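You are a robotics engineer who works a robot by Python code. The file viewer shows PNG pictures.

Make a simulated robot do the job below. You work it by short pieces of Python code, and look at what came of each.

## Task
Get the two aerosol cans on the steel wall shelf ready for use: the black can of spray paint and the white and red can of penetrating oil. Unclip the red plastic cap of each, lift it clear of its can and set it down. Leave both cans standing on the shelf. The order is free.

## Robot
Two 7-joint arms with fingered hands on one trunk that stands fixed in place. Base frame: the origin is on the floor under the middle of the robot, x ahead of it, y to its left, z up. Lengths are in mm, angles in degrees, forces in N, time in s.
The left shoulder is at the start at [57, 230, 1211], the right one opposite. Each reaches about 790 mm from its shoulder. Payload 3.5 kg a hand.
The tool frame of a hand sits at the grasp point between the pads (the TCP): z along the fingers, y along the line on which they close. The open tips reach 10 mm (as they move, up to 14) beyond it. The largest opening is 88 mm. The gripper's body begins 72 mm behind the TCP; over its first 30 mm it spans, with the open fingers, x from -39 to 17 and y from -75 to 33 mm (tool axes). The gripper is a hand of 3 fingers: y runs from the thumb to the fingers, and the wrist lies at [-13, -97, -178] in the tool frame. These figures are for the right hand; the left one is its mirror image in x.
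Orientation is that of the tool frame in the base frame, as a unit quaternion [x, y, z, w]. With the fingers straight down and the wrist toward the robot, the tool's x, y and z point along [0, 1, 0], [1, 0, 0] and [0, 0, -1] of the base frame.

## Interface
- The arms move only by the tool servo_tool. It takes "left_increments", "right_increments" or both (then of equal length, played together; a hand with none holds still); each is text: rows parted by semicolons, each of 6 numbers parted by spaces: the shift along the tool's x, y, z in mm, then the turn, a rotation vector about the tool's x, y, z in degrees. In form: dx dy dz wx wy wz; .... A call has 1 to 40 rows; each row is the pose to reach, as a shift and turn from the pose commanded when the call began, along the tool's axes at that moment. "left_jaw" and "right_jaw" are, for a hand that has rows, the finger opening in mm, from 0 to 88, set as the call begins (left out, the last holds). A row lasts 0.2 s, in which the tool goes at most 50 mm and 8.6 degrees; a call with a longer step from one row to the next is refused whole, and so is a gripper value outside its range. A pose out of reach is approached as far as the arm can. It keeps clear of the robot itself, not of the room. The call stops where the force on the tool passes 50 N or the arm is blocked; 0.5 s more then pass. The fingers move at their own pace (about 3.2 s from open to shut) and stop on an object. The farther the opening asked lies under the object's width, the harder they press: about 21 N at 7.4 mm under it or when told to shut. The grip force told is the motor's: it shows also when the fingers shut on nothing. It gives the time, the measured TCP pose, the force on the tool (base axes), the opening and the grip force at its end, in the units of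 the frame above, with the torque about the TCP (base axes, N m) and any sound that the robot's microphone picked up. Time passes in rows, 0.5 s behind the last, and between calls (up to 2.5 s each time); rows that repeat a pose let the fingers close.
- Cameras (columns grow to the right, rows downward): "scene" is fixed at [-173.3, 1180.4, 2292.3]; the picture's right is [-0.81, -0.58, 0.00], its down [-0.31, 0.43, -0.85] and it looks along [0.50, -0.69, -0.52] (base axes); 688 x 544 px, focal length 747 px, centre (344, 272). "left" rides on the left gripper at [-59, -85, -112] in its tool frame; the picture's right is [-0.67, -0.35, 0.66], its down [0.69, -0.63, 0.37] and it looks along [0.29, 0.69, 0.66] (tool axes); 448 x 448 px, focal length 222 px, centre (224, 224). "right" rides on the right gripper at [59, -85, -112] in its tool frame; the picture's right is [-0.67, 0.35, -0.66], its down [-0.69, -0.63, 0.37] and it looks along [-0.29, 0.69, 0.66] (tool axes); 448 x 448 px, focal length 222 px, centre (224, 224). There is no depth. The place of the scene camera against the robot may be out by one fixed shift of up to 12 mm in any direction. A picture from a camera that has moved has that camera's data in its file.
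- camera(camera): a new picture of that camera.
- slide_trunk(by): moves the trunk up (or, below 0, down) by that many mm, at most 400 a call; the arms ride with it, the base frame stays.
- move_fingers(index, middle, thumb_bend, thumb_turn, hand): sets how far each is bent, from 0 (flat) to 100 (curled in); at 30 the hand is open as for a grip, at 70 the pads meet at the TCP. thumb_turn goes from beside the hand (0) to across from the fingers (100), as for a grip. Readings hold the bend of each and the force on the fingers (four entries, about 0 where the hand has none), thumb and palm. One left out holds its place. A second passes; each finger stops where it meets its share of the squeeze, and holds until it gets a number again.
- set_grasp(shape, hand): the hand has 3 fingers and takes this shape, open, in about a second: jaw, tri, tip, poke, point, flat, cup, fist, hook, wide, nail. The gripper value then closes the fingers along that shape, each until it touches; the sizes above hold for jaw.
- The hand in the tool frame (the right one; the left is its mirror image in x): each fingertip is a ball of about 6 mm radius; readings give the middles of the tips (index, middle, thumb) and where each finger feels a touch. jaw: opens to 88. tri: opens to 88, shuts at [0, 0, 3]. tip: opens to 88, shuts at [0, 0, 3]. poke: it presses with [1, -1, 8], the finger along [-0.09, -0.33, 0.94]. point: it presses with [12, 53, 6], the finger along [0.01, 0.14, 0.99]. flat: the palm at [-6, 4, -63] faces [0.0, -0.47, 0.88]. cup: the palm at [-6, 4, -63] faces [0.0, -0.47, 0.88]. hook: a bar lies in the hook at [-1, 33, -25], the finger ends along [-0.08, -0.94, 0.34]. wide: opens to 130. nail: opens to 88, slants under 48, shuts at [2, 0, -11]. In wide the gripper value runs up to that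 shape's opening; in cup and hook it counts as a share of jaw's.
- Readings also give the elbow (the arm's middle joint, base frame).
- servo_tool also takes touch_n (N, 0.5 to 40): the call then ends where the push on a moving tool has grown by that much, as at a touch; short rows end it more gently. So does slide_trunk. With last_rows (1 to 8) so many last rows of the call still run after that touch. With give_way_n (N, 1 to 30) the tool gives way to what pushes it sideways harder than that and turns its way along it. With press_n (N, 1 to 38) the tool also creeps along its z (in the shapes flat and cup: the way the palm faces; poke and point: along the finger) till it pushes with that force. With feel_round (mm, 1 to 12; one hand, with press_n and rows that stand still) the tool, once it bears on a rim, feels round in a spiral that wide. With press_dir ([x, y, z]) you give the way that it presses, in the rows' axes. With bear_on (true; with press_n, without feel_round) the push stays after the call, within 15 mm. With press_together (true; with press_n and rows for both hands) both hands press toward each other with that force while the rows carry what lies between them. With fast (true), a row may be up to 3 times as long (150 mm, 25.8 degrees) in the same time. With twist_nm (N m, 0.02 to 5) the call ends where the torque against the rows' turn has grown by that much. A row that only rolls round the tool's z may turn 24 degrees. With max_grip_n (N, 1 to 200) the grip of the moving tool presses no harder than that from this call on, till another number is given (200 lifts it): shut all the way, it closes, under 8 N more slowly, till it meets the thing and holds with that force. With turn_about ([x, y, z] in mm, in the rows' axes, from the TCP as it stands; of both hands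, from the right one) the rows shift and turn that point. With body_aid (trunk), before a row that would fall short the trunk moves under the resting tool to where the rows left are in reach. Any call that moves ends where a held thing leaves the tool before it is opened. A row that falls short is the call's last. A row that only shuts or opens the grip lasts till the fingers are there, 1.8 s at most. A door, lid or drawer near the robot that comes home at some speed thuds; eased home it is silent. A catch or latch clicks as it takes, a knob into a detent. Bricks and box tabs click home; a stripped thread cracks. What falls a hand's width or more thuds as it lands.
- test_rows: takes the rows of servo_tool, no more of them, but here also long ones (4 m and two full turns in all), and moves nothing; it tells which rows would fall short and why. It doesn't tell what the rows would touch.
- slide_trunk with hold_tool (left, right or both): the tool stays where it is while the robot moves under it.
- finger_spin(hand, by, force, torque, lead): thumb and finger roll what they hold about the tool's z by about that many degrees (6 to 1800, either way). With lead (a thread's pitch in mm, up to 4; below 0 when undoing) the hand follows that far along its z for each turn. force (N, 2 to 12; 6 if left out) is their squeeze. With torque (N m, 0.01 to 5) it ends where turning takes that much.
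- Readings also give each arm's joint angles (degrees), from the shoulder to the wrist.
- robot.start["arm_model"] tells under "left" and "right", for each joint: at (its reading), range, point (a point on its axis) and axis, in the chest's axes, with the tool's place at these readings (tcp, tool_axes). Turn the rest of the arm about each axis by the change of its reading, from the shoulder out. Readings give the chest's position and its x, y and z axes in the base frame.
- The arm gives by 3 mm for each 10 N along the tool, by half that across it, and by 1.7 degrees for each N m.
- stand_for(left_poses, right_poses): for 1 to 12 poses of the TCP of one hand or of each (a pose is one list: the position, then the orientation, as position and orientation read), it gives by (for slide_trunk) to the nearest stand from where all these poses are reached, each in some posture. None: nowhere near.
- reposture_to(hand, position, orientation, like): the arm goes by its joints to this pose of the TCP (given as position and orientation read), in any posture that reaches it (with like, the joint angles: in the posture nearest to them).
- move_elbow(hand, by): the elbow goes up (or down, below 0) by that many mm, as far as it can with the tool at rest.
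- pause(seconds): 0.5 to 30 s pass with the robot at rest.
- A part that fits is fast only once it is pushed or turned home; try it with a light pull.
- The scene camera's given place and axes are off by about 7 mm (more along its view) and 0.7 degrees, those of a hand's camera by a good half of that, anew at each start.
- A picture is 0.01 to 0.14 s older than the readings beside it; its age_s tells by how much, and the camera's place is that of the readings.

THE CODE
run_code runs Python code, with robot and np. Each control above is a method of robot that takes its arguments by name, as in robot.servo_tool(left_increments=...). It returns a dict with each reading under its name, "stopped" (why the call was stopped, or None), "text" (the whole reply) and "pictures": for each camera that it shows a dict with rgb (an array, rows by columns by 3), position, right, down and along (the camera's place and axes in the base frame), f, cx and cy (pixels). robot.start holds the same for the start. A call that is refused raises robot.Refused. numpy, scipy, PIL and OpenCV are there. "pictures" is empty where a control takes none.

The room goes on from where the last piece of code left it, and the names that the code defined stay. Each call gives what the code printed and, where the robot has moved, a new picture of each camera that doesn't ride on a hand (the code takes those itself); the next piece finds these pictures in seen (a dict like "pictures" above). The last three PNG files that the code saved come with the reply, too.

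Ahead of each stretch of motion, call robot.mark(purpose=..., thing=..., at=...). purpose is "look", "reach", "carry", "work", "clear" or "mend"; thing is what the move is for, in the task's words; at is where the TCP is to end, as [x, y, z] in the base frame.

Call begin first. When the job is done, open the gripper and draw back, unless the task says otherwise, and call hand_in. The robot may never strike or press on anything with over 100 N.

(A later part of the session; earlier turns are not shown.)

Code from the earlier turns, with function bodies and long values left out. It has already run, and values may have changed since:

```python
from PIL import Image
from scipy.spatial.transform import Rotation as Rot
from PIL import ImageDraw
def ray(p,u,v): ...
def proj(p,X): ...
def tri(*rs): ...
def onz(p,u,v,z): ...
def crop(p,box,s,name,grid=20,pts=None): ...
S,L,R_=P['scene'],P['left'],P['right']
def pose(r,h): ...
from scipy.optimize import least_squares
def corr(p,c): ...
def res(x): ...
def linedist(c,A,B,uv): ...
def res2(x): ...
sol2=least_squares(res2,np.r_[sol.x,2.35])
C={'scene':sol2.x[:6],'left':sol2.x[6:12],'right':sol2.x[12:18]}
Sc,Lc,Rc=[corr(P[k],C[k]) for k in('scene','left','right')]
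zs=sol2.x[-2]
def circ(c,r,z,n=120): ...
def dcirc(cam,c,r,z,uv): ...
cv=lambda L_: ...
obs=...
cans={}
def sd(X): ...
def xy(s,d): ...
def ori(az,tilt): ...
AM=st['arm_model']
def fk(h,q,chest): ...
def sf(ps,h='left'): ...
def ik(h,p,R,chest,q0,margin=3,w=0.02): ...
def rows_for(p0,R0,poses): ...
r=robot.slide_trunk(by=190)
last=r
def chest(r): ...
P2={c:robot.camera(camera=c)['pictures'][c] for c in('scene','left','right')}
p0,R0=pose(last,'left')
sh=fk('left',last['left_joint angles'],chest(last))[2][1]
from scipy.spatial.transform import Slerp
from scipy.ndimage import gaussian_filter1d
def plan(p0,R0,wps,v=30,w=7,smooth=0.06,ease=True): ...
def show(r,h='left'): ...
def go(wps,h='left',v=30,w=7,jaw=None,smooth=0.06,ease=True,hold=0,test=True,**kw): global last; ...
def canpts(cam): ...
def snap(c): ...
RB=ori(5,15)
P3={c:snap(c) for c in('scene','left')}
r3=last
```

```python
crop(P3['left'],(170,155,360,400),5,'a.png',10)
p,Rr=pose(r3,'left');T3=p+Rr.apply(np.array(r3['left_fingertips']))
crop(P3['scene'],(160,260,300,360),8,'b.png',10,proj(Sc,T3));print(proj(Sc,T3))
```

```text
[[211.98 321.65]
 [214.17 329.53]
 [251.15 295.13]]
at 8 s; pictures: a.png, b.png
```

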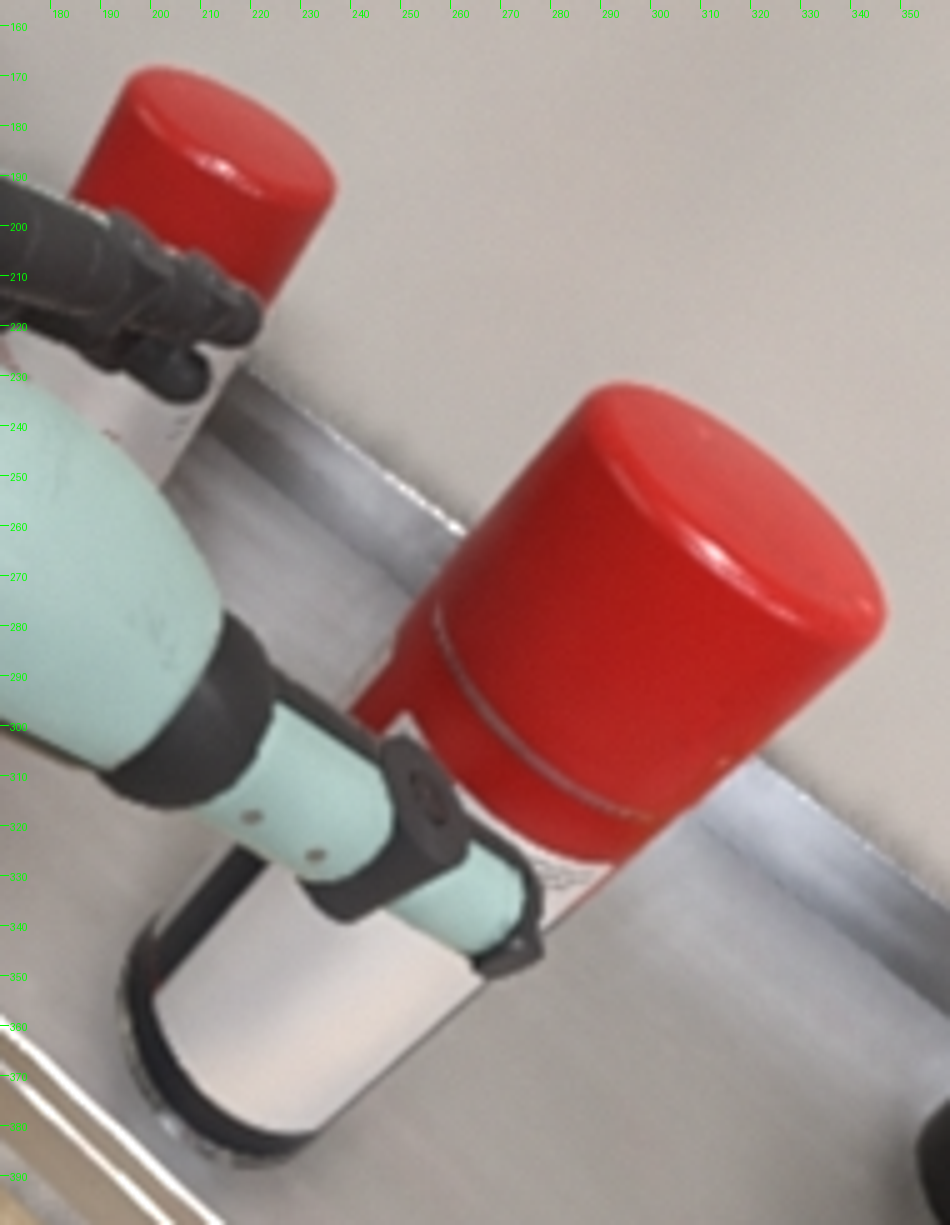

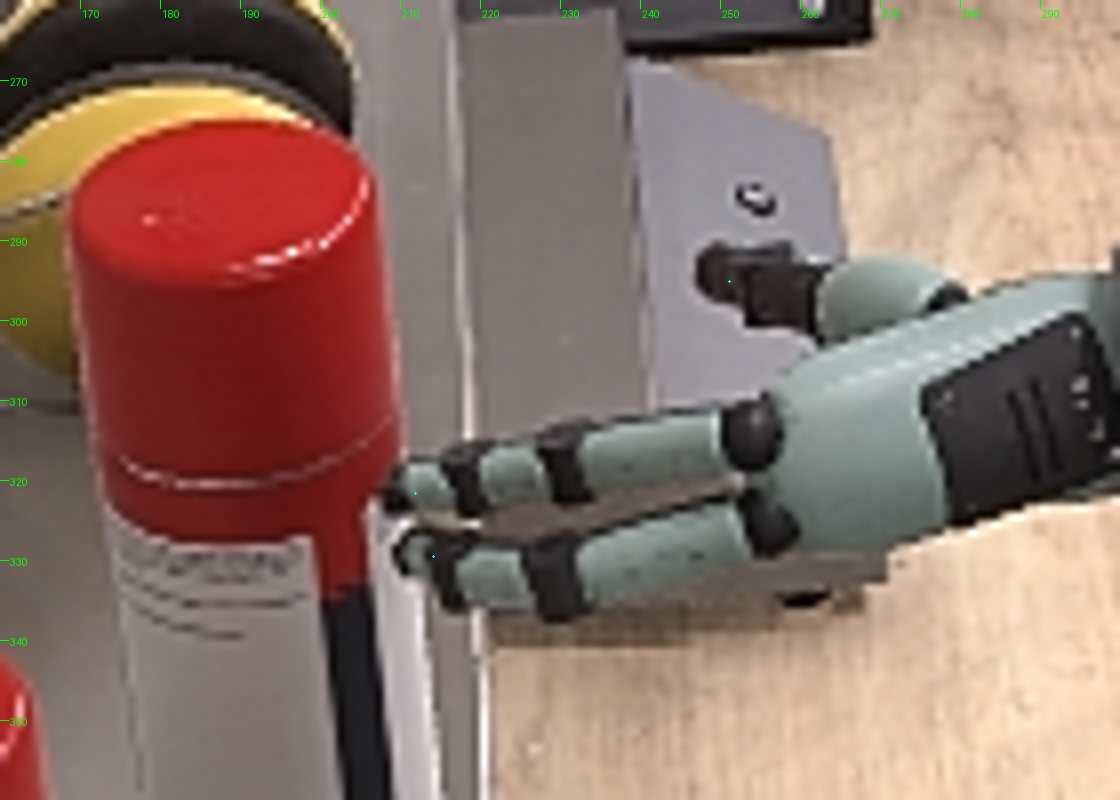

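```python
c3=lambda L_:[np.array([170+a/5,155+b/5]) for a,b in L_]
c2=lambda L_:[np.array([60+a/6,260+b/6]) for a,b in L_]
def dside(cam,c,r,uv):
    o,d=ray(cam,*uv);h=d[:2]/np.linalg.norm(d[:2]);w=np.array(c[:2])-o[:2]
    dist=(w@h)/np.linalg.norm(d[:2])
    return (abs(h[0]*w[1]-h[1]*w[0])-r)*cam['f']/dist
O=[('S','black','base',obs['black']['base']),('S','black','seam',obs['black']['seam']),('S','black','top',obs['black']['top'][1:5]),
('S','oil','base',obs['oil']['base']),('S','oil','seam',obs['oil']['seam']),('S','oil','top',obs['oil']['top'][1:5]),
('S','black','side',cv([(482,320),(492,400),(713,280),(721,360),(522,620),(747,620)])),('S','oil','side',cv([(197,710),(210,780),(455,660),(467,735),(505,990)])),
('3','black','side',c3([(555,432),(500,495),(440,573),(365,695),(200,888),(850,665),(780,729),(700,799),(600,889),(440,1024),(340,1114)])),
('3','black','seam',c3([(441,635),(470,692),(520,750),(580,795),(630,815)])),
('3','black','base',c3([(119,1000),(131,1065),(190,1150),(250,1167)])),
('3','black','top',c3([(660,390),(740,433),(810,493),(860,553)])),
('3','oil','side',c3([(110,115),(80,178),(318,225),(275,295),(190,440)])),
('3','oil','top',c3([(190,72),(250,100),(305,142)])),
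('2','oil','side',c2([(150,617),(300,613),(480,604),(380,391),(550,405)])),
('2','oil','base',c2([(635,440),(638,500),(620,570)])),('2','oil','seam',c2([(303,440),(298,510),(268,585)])),('2','black','side',c2([(430,194),(530,201)]))]
eL3=[(170+10/5,155+1027/5),(170+215/5,155+1220/5),(385/3,965/3),(790/3,1340/3)]
def res3(x):
    b=x[:-10];r=[res2(b)];z0=b[-2]
    cam={'S':corr(S,b[:6]),'2':corr(P2['left'],b[6:12]),'3':corr(P3['left'],b[6:12])}
    cc={'black':x[-10:-5],'oil':x[-5:]}
    for cn,k,ty,L_ in O:
        c=cc[k]
        if ty=='side':r.append([dside(cam[cn],c,c[2],u)/.5 for u in L_])
        else:
            z,rr={'base':(z0+1,c[2]),'seam':(c[3],c[2]),'top':(c[4],c[2]-3)}[ty]
            r.append([dcirc(cam[cn],c,rr,z,u)/.7 for u in L_])
    r.append(((proj(cam['S'],T3)-[(210.9,321),(212.4,329),(250,294.2)])/.7).ravel())
    A=b[-4:-1];dv=np.array([np.cos(b[-1]),np.sin(b[-1]),0])
    r.append([linedist(cam['3'],A+650*dv,A+850*dv,u)/1. for u in eL3])
    return np.concatenate(r)
s3=least_squares(res3,np.r_[sol2.x,cans['black'][:5],cans['oil'][:5]],loss='soft_l1',max_nfev=30,x_scale='jac')
print(s3.cost,s3.x[:18].reshape(3,6),s3.x[-14:-10],s3.x[-10:].reshape(2,5));print(s3.fun[114:])
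```

```text
40.51295754491242 [[  1.78 -11.96   3.34  -0.31   0.88  -0.18]
 [ -0.91  -1.68  -8.64   0.1   -0.01  -0.1 ]
 [ -4.48   1.28   0.66   0.07  -0.36  -0.1 ]] [1139.36  -95.75 1430.15    2.36] [[ 632.22  468.71   31.84 1576.63 1628.5 ]
 [ 582.87  615.18   31.86 1558.18 1605.83]]
[ 0.85 -0.23  0.21  0.5   1.27  0.17  0.24  0.31  0.29  0.1   1.19 -0.23 -0.48 -0.61  0.15  0.2  -0.15 -0.36 -0.39 -0.81  0.41 -0.36 -0.34 -0.05
  0.5   1.32  0.32  0.2   0.25  0.74  0.09  0.36  0.17  0.11  0.33 -0.09  0.49  0.51 -0.27  0.04  0.21 -0.01  0.92 -0.29 -7.49 -5.38 -0.27  0.23
  0.1   0.49 -0.89 -0.49 -0.26 -0.16 -0.1  -0.04 -0.29  0.25 -0.15  1.14  0.07  0.42  0.55  0.04 -0.36 -0.01 -0.3  -1.47 -1.29  0.46  0.19 -0.36
 -1.06 -0.4   0.26  0.15  1.29  0.5  -0.13 -0.73  0.31 -1.01 -0.03  0.27  0.48 -2.42  0.36  0.58  1.35  0.45  0.68  0.96  0.83  0.73 -0.8   0.41]
at 8 s; pictures: none, as the robot has not moved
```

```python
C={'scene':s3.x[:6],'left':s3.x[6:12],'right':s3.x[12:18]};Sc=corr(S,C['scene']);zs=s3.x[-12]
cans={'black':np.r_[s3.x[-10:-5],29],'oil':np.r_[s3.x[-5:],29]}
GB=np.array([632.3,468.7,1603])-RB.apply([0,0,2.5])
robot.mark(purpose="reach",thing="red cap of the black can of spray paint",at=[float(v) for v in GB])
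go([(GB,RB)],v=18)
def look(tag='a'):
    Pn={c:snap(c) for c in('scene','left')}
    crop(Pn['left'],(80,100,380,420),3,'a.png',20,canpts(corr(Pn['left'],C['left'])))
    crop(Pn['scene'],(90,220,310,480),4,'b.png',20)
    return Pn
P4=look();r4=last
```

```text
7 rows
t 10.4 stop None position=[628.9, 468.6, 1604.4] contact_force=[-0.2, 0.5, 0.1] ft_torque=[-0.01, -0.03, 0.02] grip_width=87.6 grip_force=0.1 finger forces=[0.0, 0.0, 0.0, 0.0, 0.1, 0.0]
    left joints allow a turn about the tool's z of: [180.0, -60.0]
at 10 s; pictures: scene, a.png, b.png
```

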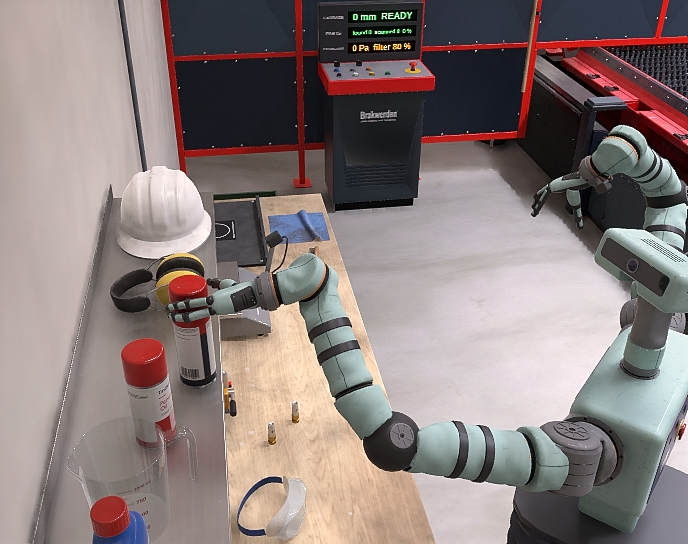

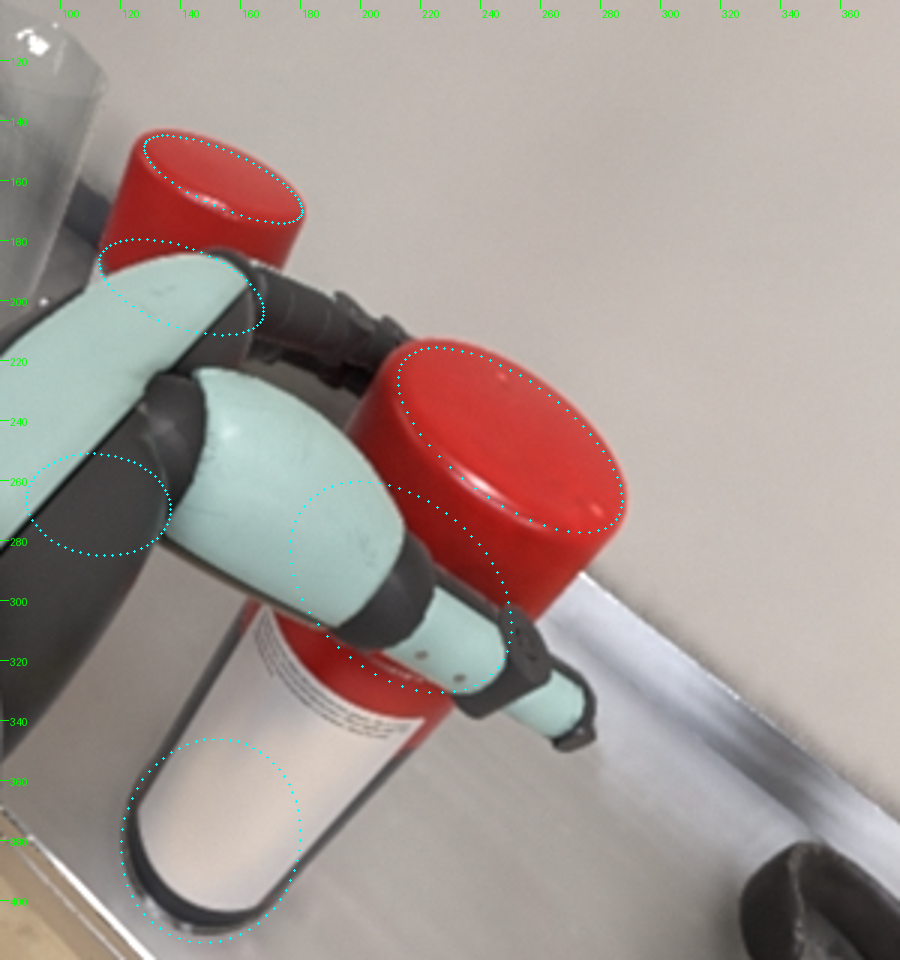

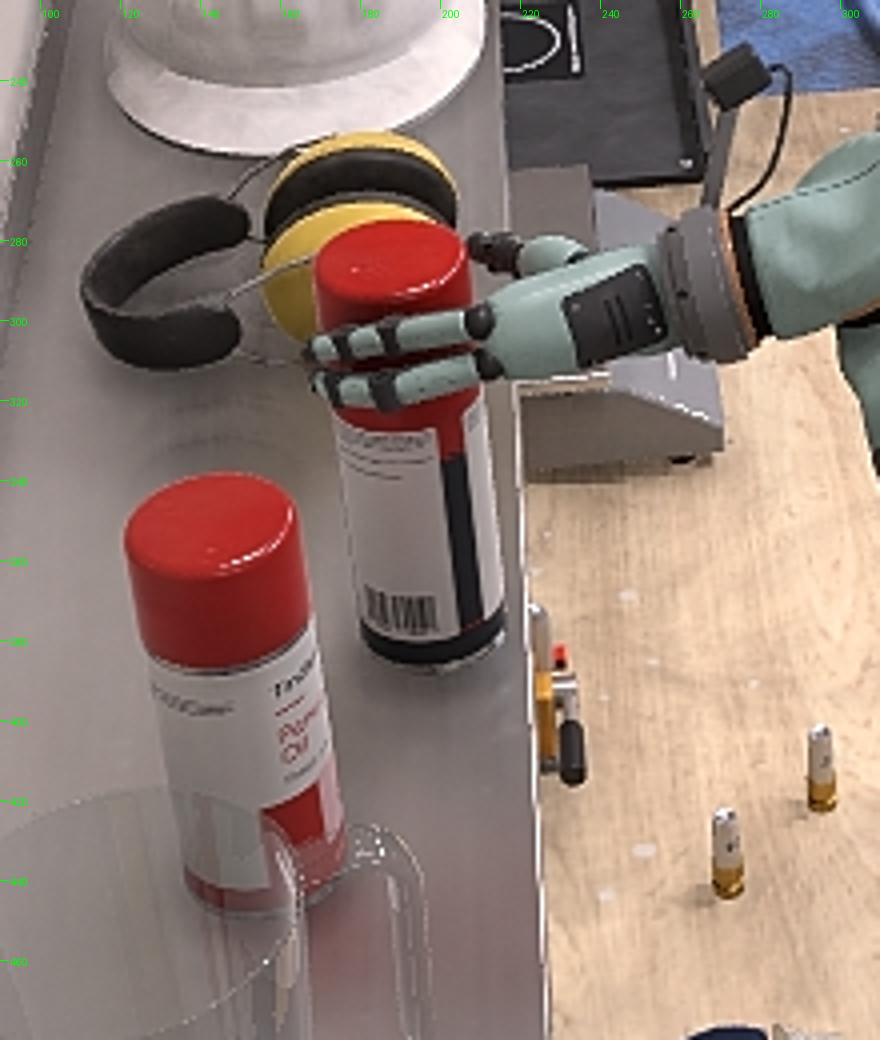

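```python
last=robot.servo_tool(left_increments='0 0 1.2 0 0 0;'*5+'0 0 1.2 0 0 0',left_jaw=52);print(last['text'])
P5=look();r5=last
```

```text
clock: 11.6
left_position: [629.3, 469.1, 1603.8]
left_orientation: [-0.033, 0.792, 0.025, 0.609]
left_contact_force: [-0.5, 0.5, 0.4]
left_mean force: [-0.12, 0.38, 0.13]
left_ft_torque: [0.05, -0.02, 0.01]
left_grip_width: 63.1
left_grip_force: 21.4
left_shape: jaw
left_bend: [42.0, 42.0, 43.0, 99.0]
left_finger forces: [12.8, 6.3, 0.1, 0.1, 18.7, 0.1]
left_fingertips: [[-5.2, 36.5, 4.2], [8.9, 37.2, 3.7], [-0.7, -34.3, 2.8]]
left_touch: [[-4.7, 33.0, 3.4], [8.7, 34.4, 3.1], [0.4, -30.9, 2.6]]
left_joint angles: [87.4, 65.5, -40.5, 71.0, 51.3, -98.1, 159.7]
left_elbow: [243.9, 433.9, 1465.1]
right_position: [262.4, -239.3, 1561.7]
right_orientation: [0.707, 0.707, 0.0, 0.0]
right_contact_force: [0.1, -0.4, 0.2]
right_mean force: [-0.18, -0.13, -0.06]
right_ft_torque: [0.0, 0.01, 0.02]
right_grip_width: 87.5
right_grip_force: 0.1
right_shape: jaw
right_bend: [30.0, 30.0, 30.0, 97.0]
right_finger forces: [0.0, 0.1, 0.0, 0.1, 0.1, 0.0]
right_fingertips: [[5.1, 49.0, 1.8], [-8.4, 50.1, 3.0], [0.1, -49.4, 1.1]]
right_joint angles: [133.2, 90.6, -63.3, 115.3, -115.8, 136.6, -171.1]
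right_elbow: [98.0, -473.5, 1571.3]
left joints allow a turn about the tool's z of: [180.0, -60.0]
trunk travel left (down, up): [-447.0, 8.0]
chest position: [-28.4, 0.2, 1373.0]
chest axes: [[1.0, 0.0, -0.0019], [0.0, 1.0, -0.0005], [0.0019, 0.0005, 1.0]]
at 12 s; pictures: scene, a.png, b.png
```

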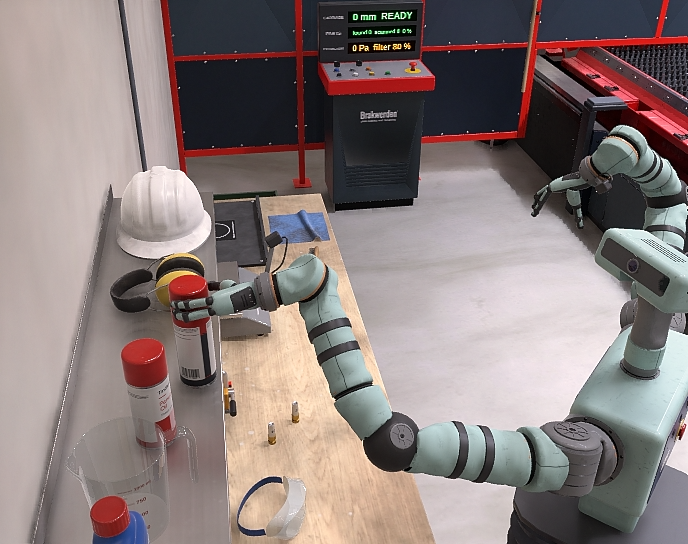

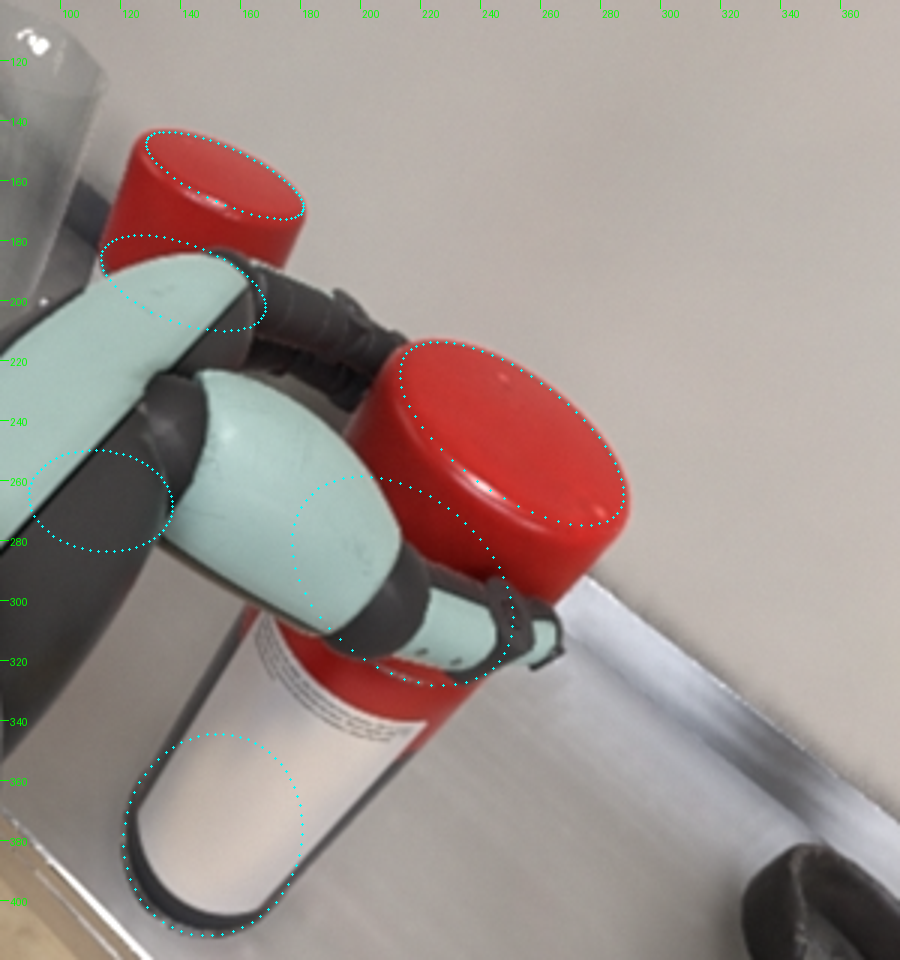

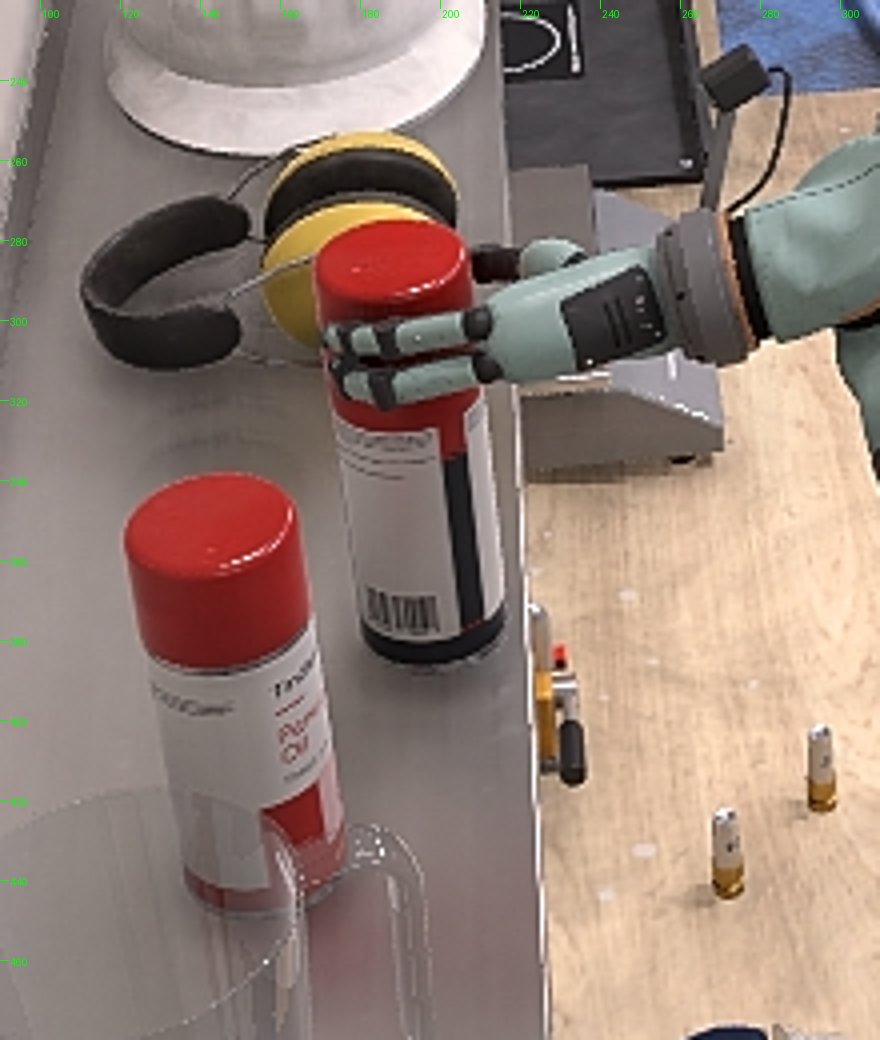

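```python
p,Rr=pose(last,'left')
robot.mark(purpose="work",thing="red cap of the black can of spray paint",at=[float(v) for v in p+[0,0,8]])
go([(p+[0,0,8],Rr)],v=2,hold=2)
P6=look();r6=last
```

```text
8 rows
t 13.6 stop None position=[630.0, 469.5, 1613.3] contact_force=[0.1, 0.0, -0.8] ft_torque=[0.0, 0.0, 0.0] grip_width=62.8 grip_force=21.3 finger forces=[13.0, 6.3, 0.0, 0.0, 18.6, 0.0]
    left_mean force: [0.24, 0.48, -2.43]
    left_touch: [[-4.7, 33.3, 4.4], [8.6, 33.7, 3.7], [0.0, -31.2, 2.5]]
    right_mean force: [0.19, 0.27, 0.1]
    left joints allow a turn about the tool's z of: [170.0, -50.0]
at 14 s; pictures: scene, a.png, b.png
```

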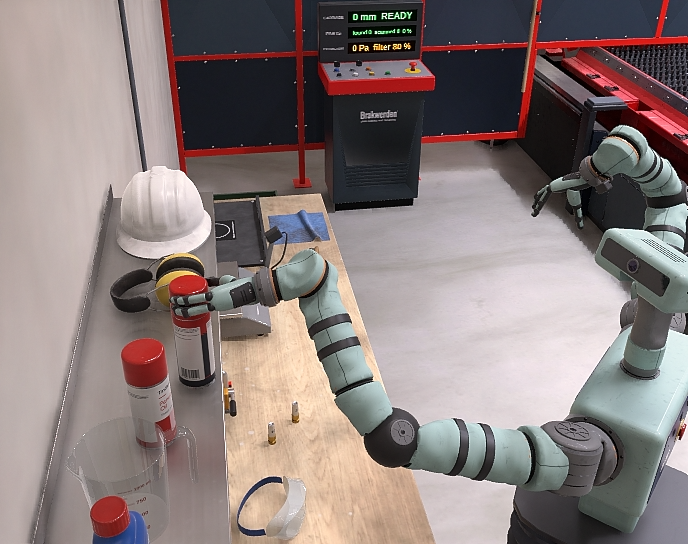

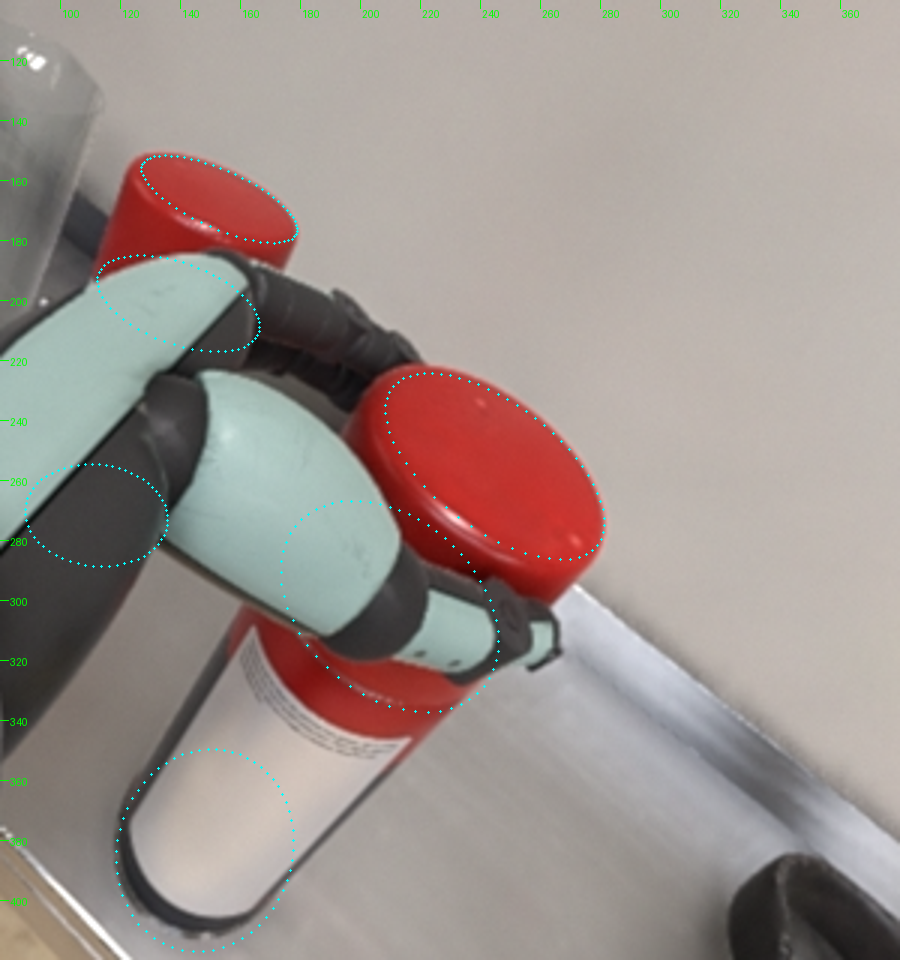

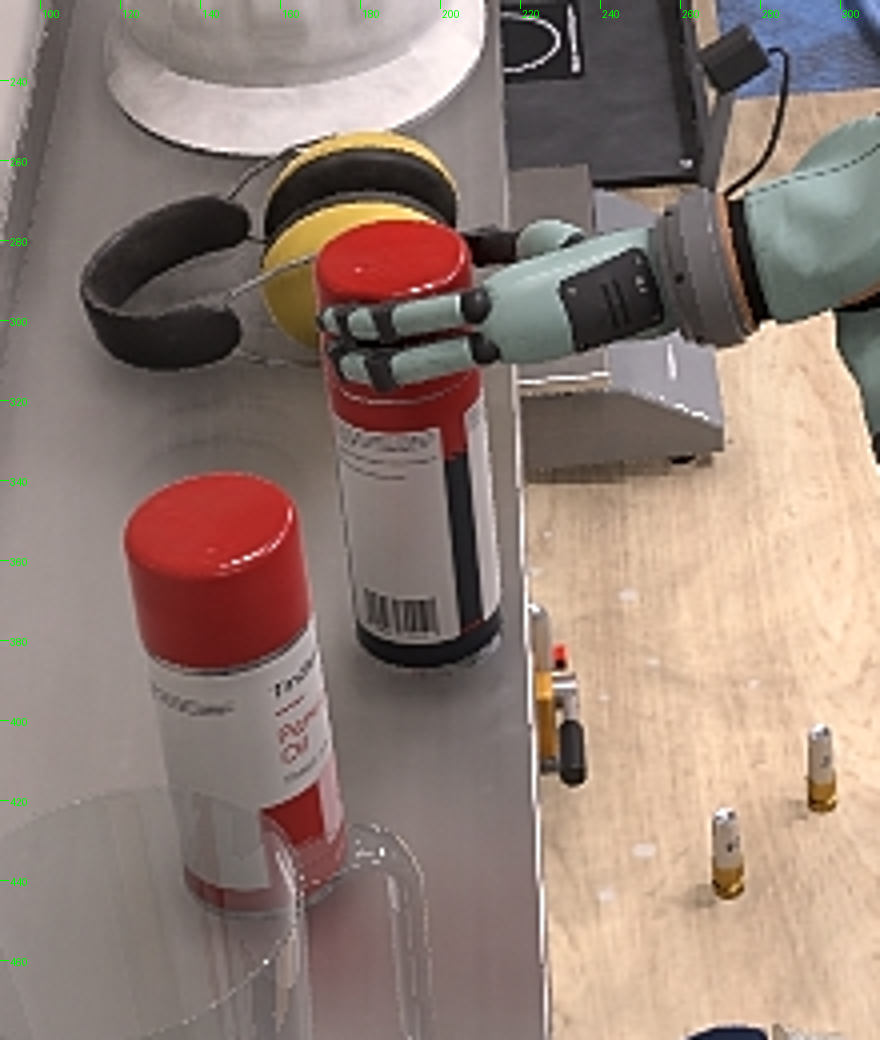

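```python
print(r6['text'])
rr=robot.camera(camera='scene');print(rr['text'])
def side(ps,box,s,name):
    ims=[Image.fromarray(p['rgb']).crop(box).resize(((box[2]-box[0])*s,(box[3]-box[1])*s),Image.BICUBIC) for p in ps]
    W=Image.new('RGB',(sum(i.width for i in ims),ims[0].height))
    for k,i in enumerate(ims):
        d=ImageDraw.Draw(i)
        for u in range(0,i.width,10*s):
            for v in range(0,i.height,10*s): d.ellipse([u-1,v-1,u+1,v+1],fill=(0,255,255))
        W.paste(i,(k*i.width,0))
    W.save(name)
side([P4['scene'],P5['scene'],P6['scene']],(160,265,225,395),7,'a.png')
side([P5['left'],P6['left']],(110,200,300,420),4,'b.png')
```

```text
clock: 13.6
left_position: [630.0, 469.5, 1613.3]
left_orientation: [-0.034, 0.792, 0.026, 0.609]
left_contact_force: [0.1, 0.0, -0.8]
left_mean force: [0.24, 0.48, -2.43]
left_ft_torque: [0.0, 0.0, 0.0]
left_grip_width: 62.8
left_grip_force: 21.3
left_shape: jaw
left_bend: [42.0, 42.0, 43.0, 99.0]
left_finger forces: [13.0, 6.3, 0.0, 0.0, 18.6, 0.0]
left_fingertips: [[-4.1, 35.5, 3.3], [8.9, 37.2, 3.7], [-0.7, -34.3, 2.8]]
left_touch: [[-4.7, 33.3, 4.4], [8.6, 33.7, 3.7], [0.0, -31.2, 2.5]]
left_joint angles: [88.8, 64.9, -40.3, 69.3, 51.1, -98.0, 158.4]
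left_elbow: [247.1, 430.9, 1472.7]
right_position: [260.6, -239.2, 1563.4]
right_orientation: [0.707, 0.707, 0.0, 0.0]
right_contact_force: [-0.1, 0.4, 0.2]
right_mean force: [0.19, 0.27, 0.1]
right_ft_torque: [-0.02, 0.0, -0.03]
right_grip_width: 87.5
right_grip_force: 0.1
right_shape: jaw
right_bend: [30.0, 30.0, 30.0, 97.0]
right_finger forces: [0.1, 0.1, 0.0, 0.1, 0.0, 0.0]
right_fingertips: [[5.1, 49.0, 1.8], [-8.4, 50.1, 3.0], [0.1, -49.4, 1.1]]
right_joint angles: [133.2, 90.6, -63.3, 115.3, -115.8, 136.6, -171.1]
right_elbow: [97.9, -473.7, 1568.1]
left joints allow a turn about the tool's z of: [170.0, -50.0]
trunk travel left (down, up): [-447.0, 8.0]
chest position: [-28.5, 0.2, 1373.0]
chest axes: [[1.0, 0.0, -0.0018], [0.0, 1.0, -0.0005], [0.0018, 0.0005, 1.0]]
taken
at 14 s; pictures: a.png, b.png
```

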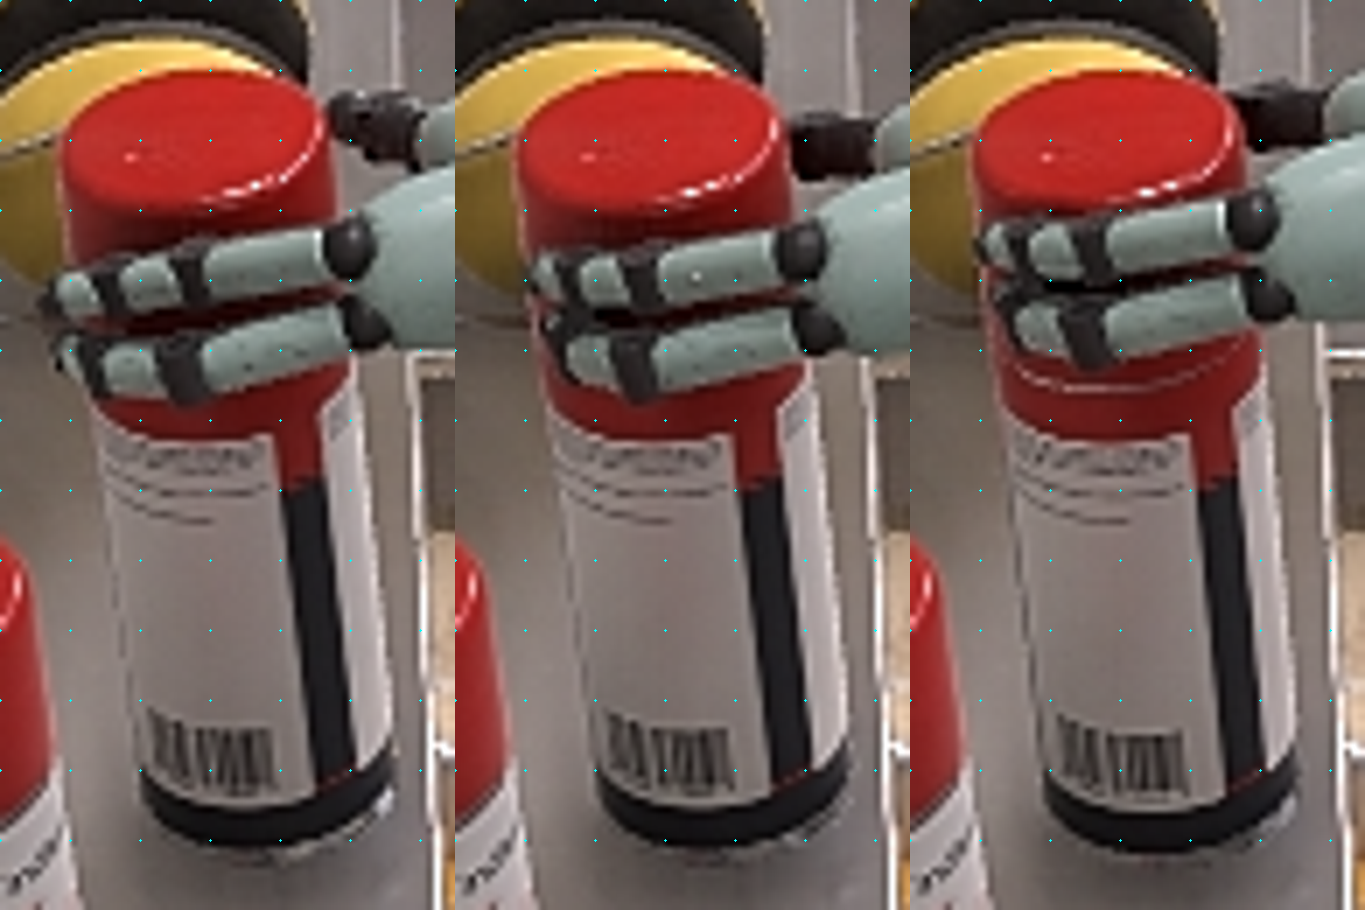

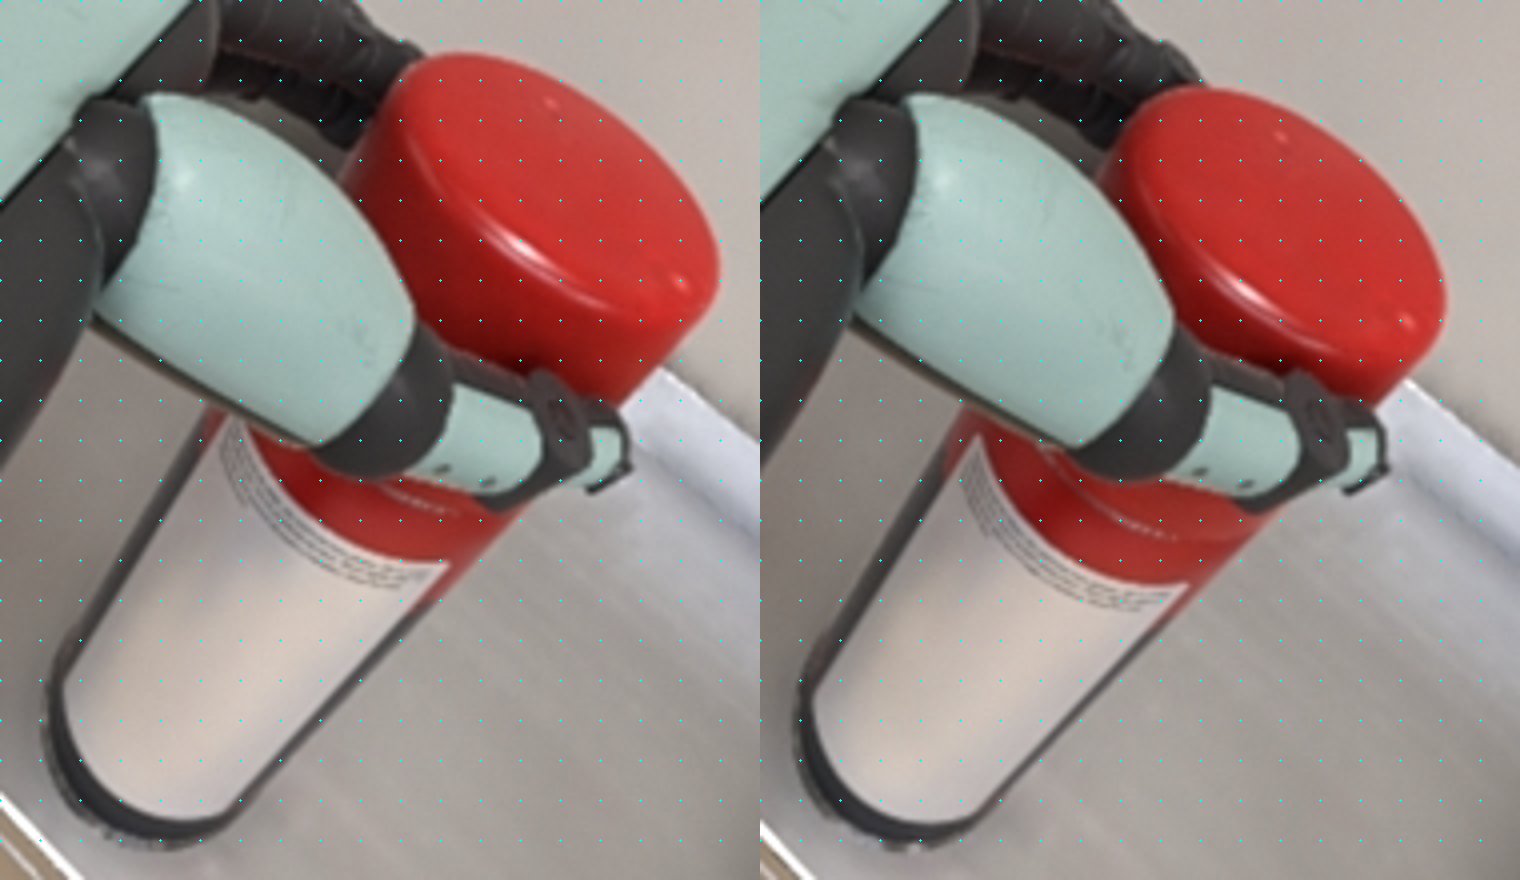

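```python
zb=879
for n,uv in [('edge1',(380,372)),('edge2',(436,543)),('glasses',(305,500)),('glasses2',(290,478)),('plate',(351,385))]:
    X=onz(Sc,*uv,zb);print(n,X,sd(X))
def oriR(az,tilt):
    a,t=np.radians([az,tilt])
    z=np.array([np.cos(a)*np.cos(t),np.sin(a)*np.cos(t),-np.sin(t)]);y=-np.array([-np.sin(a),np.cos(a),0])
    return Rot.from_matrix(np.c_[np.cross(y,z),y,z])
def tst(h,seq):
    p0,R0=pose(last,h);return robot.test_rows(**{h+'_increments':rows_for(p0,R0,seq)})['text'].split('\n')[0]
for az in(-25,-40,-55):
    print('L',az,tst('left',[([632,469,1515],RB),([632,469,1530],RB),([540,350,1530],ori(-10,15)),([490,130,1440],ori(az,15))]))
for az in(70,85,100):
  for tilt in(15,30):
    print('R',az,tilt,tst('right',[([480,30,1525],oriR(az,tilt)),([490,130,1522],oriR(az,tilt)),([490,130,1590],oriR(az,tilt)),([450,0,1500],oriR(az,tilt)),([450,100,1000],oriR(70,tilt)),([450,110,908],oriR(70,tilt))]))
```

```text
edge1 [ 721.35 -305.56  879.  ] [-726.14 -444.56]
edge2 [289.54 129.37 879.  ] [-113.26 -442.36]
glasses [607.62 204.81 879.  ] [-284.83 -164.1 ]
glasses2 [680.44 171.53 879.  ] [-359.86 -136.14]
plate [ 757.68 -207.09  879.  ] [-682.19 -349.25]
L -25 every row is in reach
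L -40 every row is in reach
L -55 every row is in reach
R 70 15 right hand would fall short: row 5, 6 (row 5: joint 5 at its end (1 is at the shoulder); short by 464.0 mm and 0.0 degrees; another posture of the arm reaches the last pose; with body_aid the robot looks for a place from which the rows are in reach)
R 70 30 right hand would fall short: row 5, 6 (row 5: joint 5 at its end (1 is at the shoulder); short by 367.0 mm and 0.0 degrees; another posture of the arm reaches the last pose; with body_aid the robot looks for a place from which the rows are in reach)
R 85 15 right hand would fall short: row 5, 6 (row 5: joint 5 at its end (1 is at the shoulder); short by 389.0 mm and 13.0 degrees; another posture of the arm reaches the last pose; with body_aid the robot looks for a place from which the rows are in reach)
R 85 30 right hand would fall short: row 5, 6 (row 5: joint 5 at its end (1 is at the shoulder); short by 332.0 mm and 10.0 degrees; another posture of the arm reaches the last pose; with body_aid the robot looks for a place from which the rows are in reach)
R 100 15 every row is in reach
R 100 30 right hand would fall short: row 5, 6 (row 5: joint 5 at its end (1 is at the shoulder); short by 276.0 mm and 17.0 degrees; another posture of the arm reaches the last pose; with body_aid the robot looks for a place from which the rows are in reach)
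at 14 s; pictures: scene
```

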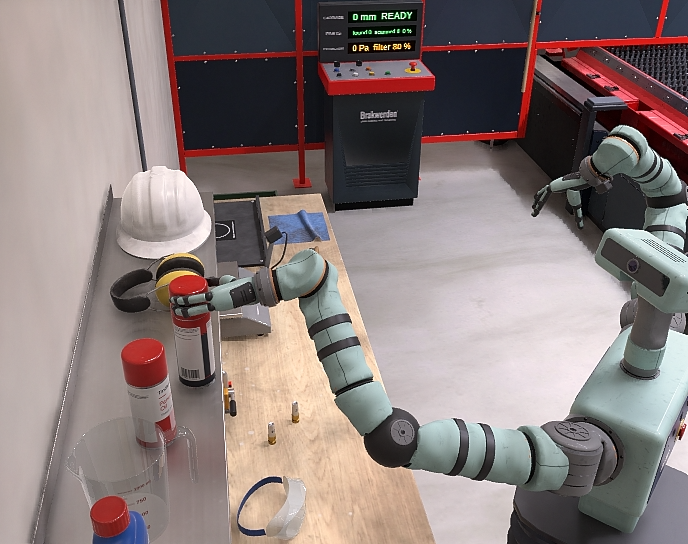

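```python
ch=chest(last);rng=np.random.default_rng(0)
def allik(h,p,R,n=14):
    rg=np.array(AM[h]['range']);out=[]
    for i in range(n):
        q0=np.r_[rng.uniform(0,110),rng.uniform(0,80),rng.uniform(-70,40),80,rng.uniform(-150,150),(100 if i%2 else -100),rng.uniform(-160,160)]
        q,e=ik(h,np.array(p,float),R,ch,q0,w=0.005)
        if e<1.5:out.append((q,fk(h,q,ch)[2][3]))
    out.sort(key=lambda a:(a[0][5]>0,a[1][2]))
    for q,e in out:print('   ',np.round(q),np.round(e))
for p,R,n in (([490,130,1522],oriR(85,20),'meet'),([490,50,908],oriR(65,25),'bench')):
    print(n);allik('right',p,R,24)
print('left');allik('left',[490,130,1440],ori(-40,15))
```

```text
meet
    [  75.  -12.    2.   94.   53. -106.  111.] [ 291. -109. 1308.]
    [ 78.  10. -19.  94.  65. -91. 125.] [ 325. -199. 1343.]
    [ 79.  10. -19.  94.  65. -91. 125.] [ 326. -202. 1345.]
    [ 82.  18. -27.  94.  68. -83. 129.] [ 331. -233. 1371.]
    [ 94.  35. -50.  95.  72. -63. 138.] [ 321. -288. 1452.]
    [ 95.  35. -51.  95.  72. -62. 139.] [ 320. -289. 1456.]
    [ 97.  37. -55.  95.  73. -59. 140.] [ 316. -294. 1469.]
    [101.  39. -61.  95.  73. -54. 142.] [ 309. -299. 1490.]
    [118.  45. -84.  95.  71. -35. 151.] [ 274. -300. 1563.]
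    [ 149.   35. -128.   95.  -10.   -9. -111.] [ 187. -227. 1661.]
    [ 154.   30. -137.   95.  -43.  -14.  -69.] [ 167. -198. 1672.]
    [  76.  -16.    7.   94.  161.  108. -142.] [ 281.  -90. 1307.]
    [  76.  -16.    7.   94.  161.  108. -142.] [ 281.  -90. 1307.]
    [  76.  -16.    7.   94.  161.  108. -142.] [ 281.  -90. 1307.]
    [  81.   17.  -26.   94. -161.   84. -100.] [ 331. -230. 1367.]
    [  82.   19.  -28.   94. -159.   83.  -98.] [ 331. -235. 1373.]
    [  93.   34.  -49.   95. -142.   64.  -77.] [ 322. -286. 1448.]
    [ 127.   44.  -97.   95. -126.   26.  -34.] [ 251. -288. 1597.]
    [ 145.   38. -122.   95. -161.   10.   26.] [ 201. -244. 1651.]
    [ 145.   38. -122.   95. -161.   10.   26.] [ 201. -244. 1651.]
bench
    [ 13. -10. -19.  57. -44.  -1. 115.] [  98. -177. 1091.]
    [ 12. -10. -18.  57.  -6.  -1.  75.] [  97. -174. 1091.]
    [ 12. -11. -17.  57.  31.  -1.  37.] [  96. -172. 1092.]
    [ 12. -12. -15.  57.  59.  -2.   8.] [  94. -168. 1092.]
    [ 18.   0. -38.  57. -71. -14. 169.] [ 124. -216. 1094.]
    [ 18.   0. -38.  57. -71. -14. 169.] [ 124. -217. 1094.]
    [ 11. -20.   0.  57.  79. -12. -23.] [  86. -134. 1101.]
    [ 11. -20.   0.  57.  79. -12. -23.] [  86. -134. 1101.]
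    [  36.   12.  -77.   58.  -46.  -39. -160.] [ 200. -257. 1134.]
    [  54.   10. -112.   58.  -22.  -57. -134.] [ 259. -232. 1190.]
    [  56.    9. -117.   58.  -18.  -59. -130.] [ 264. -225. 1197.]
    [  60.    7. -124.   57.  -12.  -62. -124.] [ 272. -211. 1209.]
    [  12.  -11.  -17.   57. -161.    1. -132.] [  96. -173. 1092.]
    [  12.  -11.  -17.   57. -161.    1. -132.] [  96. -173. 1092.]
    [  12.  -11.  -17.   57. -161.    1. -132.] [  96. -173. 1092.]
    [  12.  -11.  -17.   57. -161.    1. -132.] [  96. -173. 1092.]
    [ 22.   5. -50.  57. 104.  22. -12.] [ 144. -235. 1101.]
    [ 27.   8. -59.  58. 107.  28.  -8.] [ 164. -247. 1111.]
    [ 29.   9. -63.  58. 109.  31.  -6.] [ 171. -250. 1115.]
    [ 34.  12. -74.  58. 112.  37.  -2.] [ 194. -256. 1130.]
    [ 35.  12. -76.  58. 113.  39.  -1.] [ 198. -256. 1134.]
    [ 37.  12. -80.  58. 115.  41.   1.] [ 206. -257. 1139.]
left
    [  48.   -8.    4.  132.   28. -122.  120.] [ 247.  164. 1190.]
    [  48.    5.   -2.  132.   38. -126.  136.] [ 263.  227. 1194.]
    [  49.    9.   -5.  132.   41. -126.  141.] [ 266.  249. 1199.]
    [  50.  -20.   11.  132.   18. -116.  105.] [ 230.  109. 1200.]
    [  49.   16.   -8.  132.   45. -127.  148.] [ 271.  279. 1210.]
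    [  54.   37.  -20.  132.   56. -122.  169.] [ 274.  370. 1270.]
    [  82.   68.  -58.  133.   60. -101. -164.] [ 238.  448. 1441.]
    [ 106.   73.  -86.  134.   57.  -90. -154.] [ 213.  441. 1518.]
    [  49.  -11.    6.  132.  123.  121. -146.] [ 244.  151. 1191.]
    [ 60.  49. -29. 132. 161. 117. -79.] [ 267.  410. 1321.]
    [ 60.  49. -29. 132. 161. 117. -79.] [ 267.  410. 1321.]
at 14 s; pictures: none, as the robot has not moved
```

```python
for tilt in(15,30,40):
  for az2 in(40,70,95,115):
    t=tst('right',[([480,30,1525],oriR(90,tilt)),([490,130,1522],oriR(90,tilt)),([490,130,1590],oriR(90,tilt)),([480,30,1500],oriR(90,tilt)),([480,70,1000],oriR(az2,tilt)),([480,70,908],oriR(az2,tilt))])
    print(tilt,az2,t[:130])
for az2 in(90,110):
    print(az2);allik('right',[470,80,908],oriR(az2,25),20)
qa=np.array(last['right_joint angles']);qb,_=ik('right',np.array([480,20,1525.]),oriR(88,20),ch,np.array([78,20,-25,94,65,-91,125.]));print(qb,_)
Rp=None
for u in np.linspace(0,1,11):
    t,Rt,pts=fk('right',qa+(qb-qa)*u,ch)
    print(np.round(t),Rt[:,2],None if Rp is None else round(np.degrees(Rot.from_matrix(Rt@Rp.T).magnitude())));Rp=Rt
```

```text
15 40 right hand would fall short: row 5, 6 (row 5: joint 5 at its end (1 is at the shoulder); short by 393.0 mm and 42.0 degrees; anoth
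15 70 right hand would fall short: row 5, 6 (row 5: joint 5 at its end (1 is at the shoulder); short by 334.0 mm and 15.0 degrees; anoth
15 95 every row is in reach
15 115 right hand would fall short: row 6 (row 6: the arm is stretched; short by 64.0 mm and 0.0 degrees; the last pose is in reach with 
30 40 right hand would fall short: row 5, 6 (row 5: joint 5 at its end (1 is at the shoulder); short by 337.0 mm and 35.0 degrees; anoth
30 70 right hand would fall short: row 5, 6 (row 5: joint 5 at its end (1 is at the shoulder); short by 293.0 mm and 12.0 degrees; anoth
30 95 every row is in reach
30 115 right hand would fall short: row 6 (row 6: the arm is stretched; short by 16.0 mm and 0.0 degrees; the last pose is in reach with 
40 40 right hand would fall short: row 5, 6 (row 5: joint 5 at its end (1 is at the shoulder); short by 256.0 mm and 26.0 degrees; anoth
40 70 right hand would fall short: row 5, 6 (row 5: joint 5 at its end (1 is at the shoulder); short by 250.0 mm and 10.0 degrees; anoth
40 95 every row is in reach
40 115 every row is in reach
90
    [ 22.  -4. -23.  48. 104. -25. -19.] [ 144. -199. 1104.]
    [ 22.  -3. -25.  48. 106. -24. -20.] [ 147. -203. 1105.]
    [ 24.  -0. -32.  48. 115. -20. -23.] [ 154. -214. 1107.]
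    [ 30.   7. -52.  48. 161. -12. -53.] [ 179. -238. 1120.]
    [  33.    9.  -62.   49. -161.  -12.  -81.] [ 194. -246. 1130.]
    [  33.    9.  -62.   49. -161.  -12.  -81.] [ 194. -246. 1130.]
    [  33.    9.  -62.   49. -161.  -12.  -81.] [ 194. -246. 1130.]
    [  33.    9.  -62.   49. -161.  -12.  -81.] [ 194. -246. 1130.]
    [  34.    9.  -62.   49. -160.  -12.  -82.] [ 194. -246. 1130.]
    [  39.   12.  -74.   49. -123.  -16. -105.] [ 213. -251. 1144.]
    [  48.   12.  -95.   49.  -88.  -27. -114.] [ 242. -247. 1171.]
    [  58.    9. -119.   49.  -62.  -40. -107.] [ 268. -223. 1202.]
    [ 24.  -0. -32.  48. -76.  20. 147.] [ 153. -213. 1107.]
    [ 25.   1. -36.  48. -68.  18. 145.] [ 159. -220. 1109.]
    [ 36.  11. -68.  49.  33.  13.  78.] [ 203. -249. 1137.]
    [ 39.  12. -75.  49.  50.  16.  66.] [ 214. -251. 1145.]
    [ 39.  12. -75.  49.  51.  16.  66.] [ 214. -251. 1145.]
    [ 41.  12. -80.  49.  59.  18.  61.] [ 221. -252. 1151.]
110
[ 71.84  27.9  -14.4  104.42  83.59 -90.67 121.44] 0.003433966922365173
[ 259. -239. 1564.] [ 0. -0. -1.] None
[ 267. -153. 1566.] [-0.07  0.32 -0.94] 19
[ 247.  -64. 1586.] [-0.3   0.66 -0.69] 28
[ 217.    2. 1634.] [-0.5   0.85 -0.18] 36
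[ 209.   31. 1703.] [-0.42  0.81  0.42] 42
[ 245.   31. 1763.] [-0.    0.64  0.77] 46
[ 315.   19. 1784.] [0.51 0.53 0.67] 49
[ 394.   10. 1756.] [0.77 0.58 0.25] 50
[ 453.   11. 1691.] [ 0.66  0.73 -0.18] 49
[ 481.   16. 1608.] [ 0.33  0.87 -0.37] 46
[ 480.   20. 1525.] [ 0.03  0.94 -0.34] 41
at 14 s; pictures: scene
```

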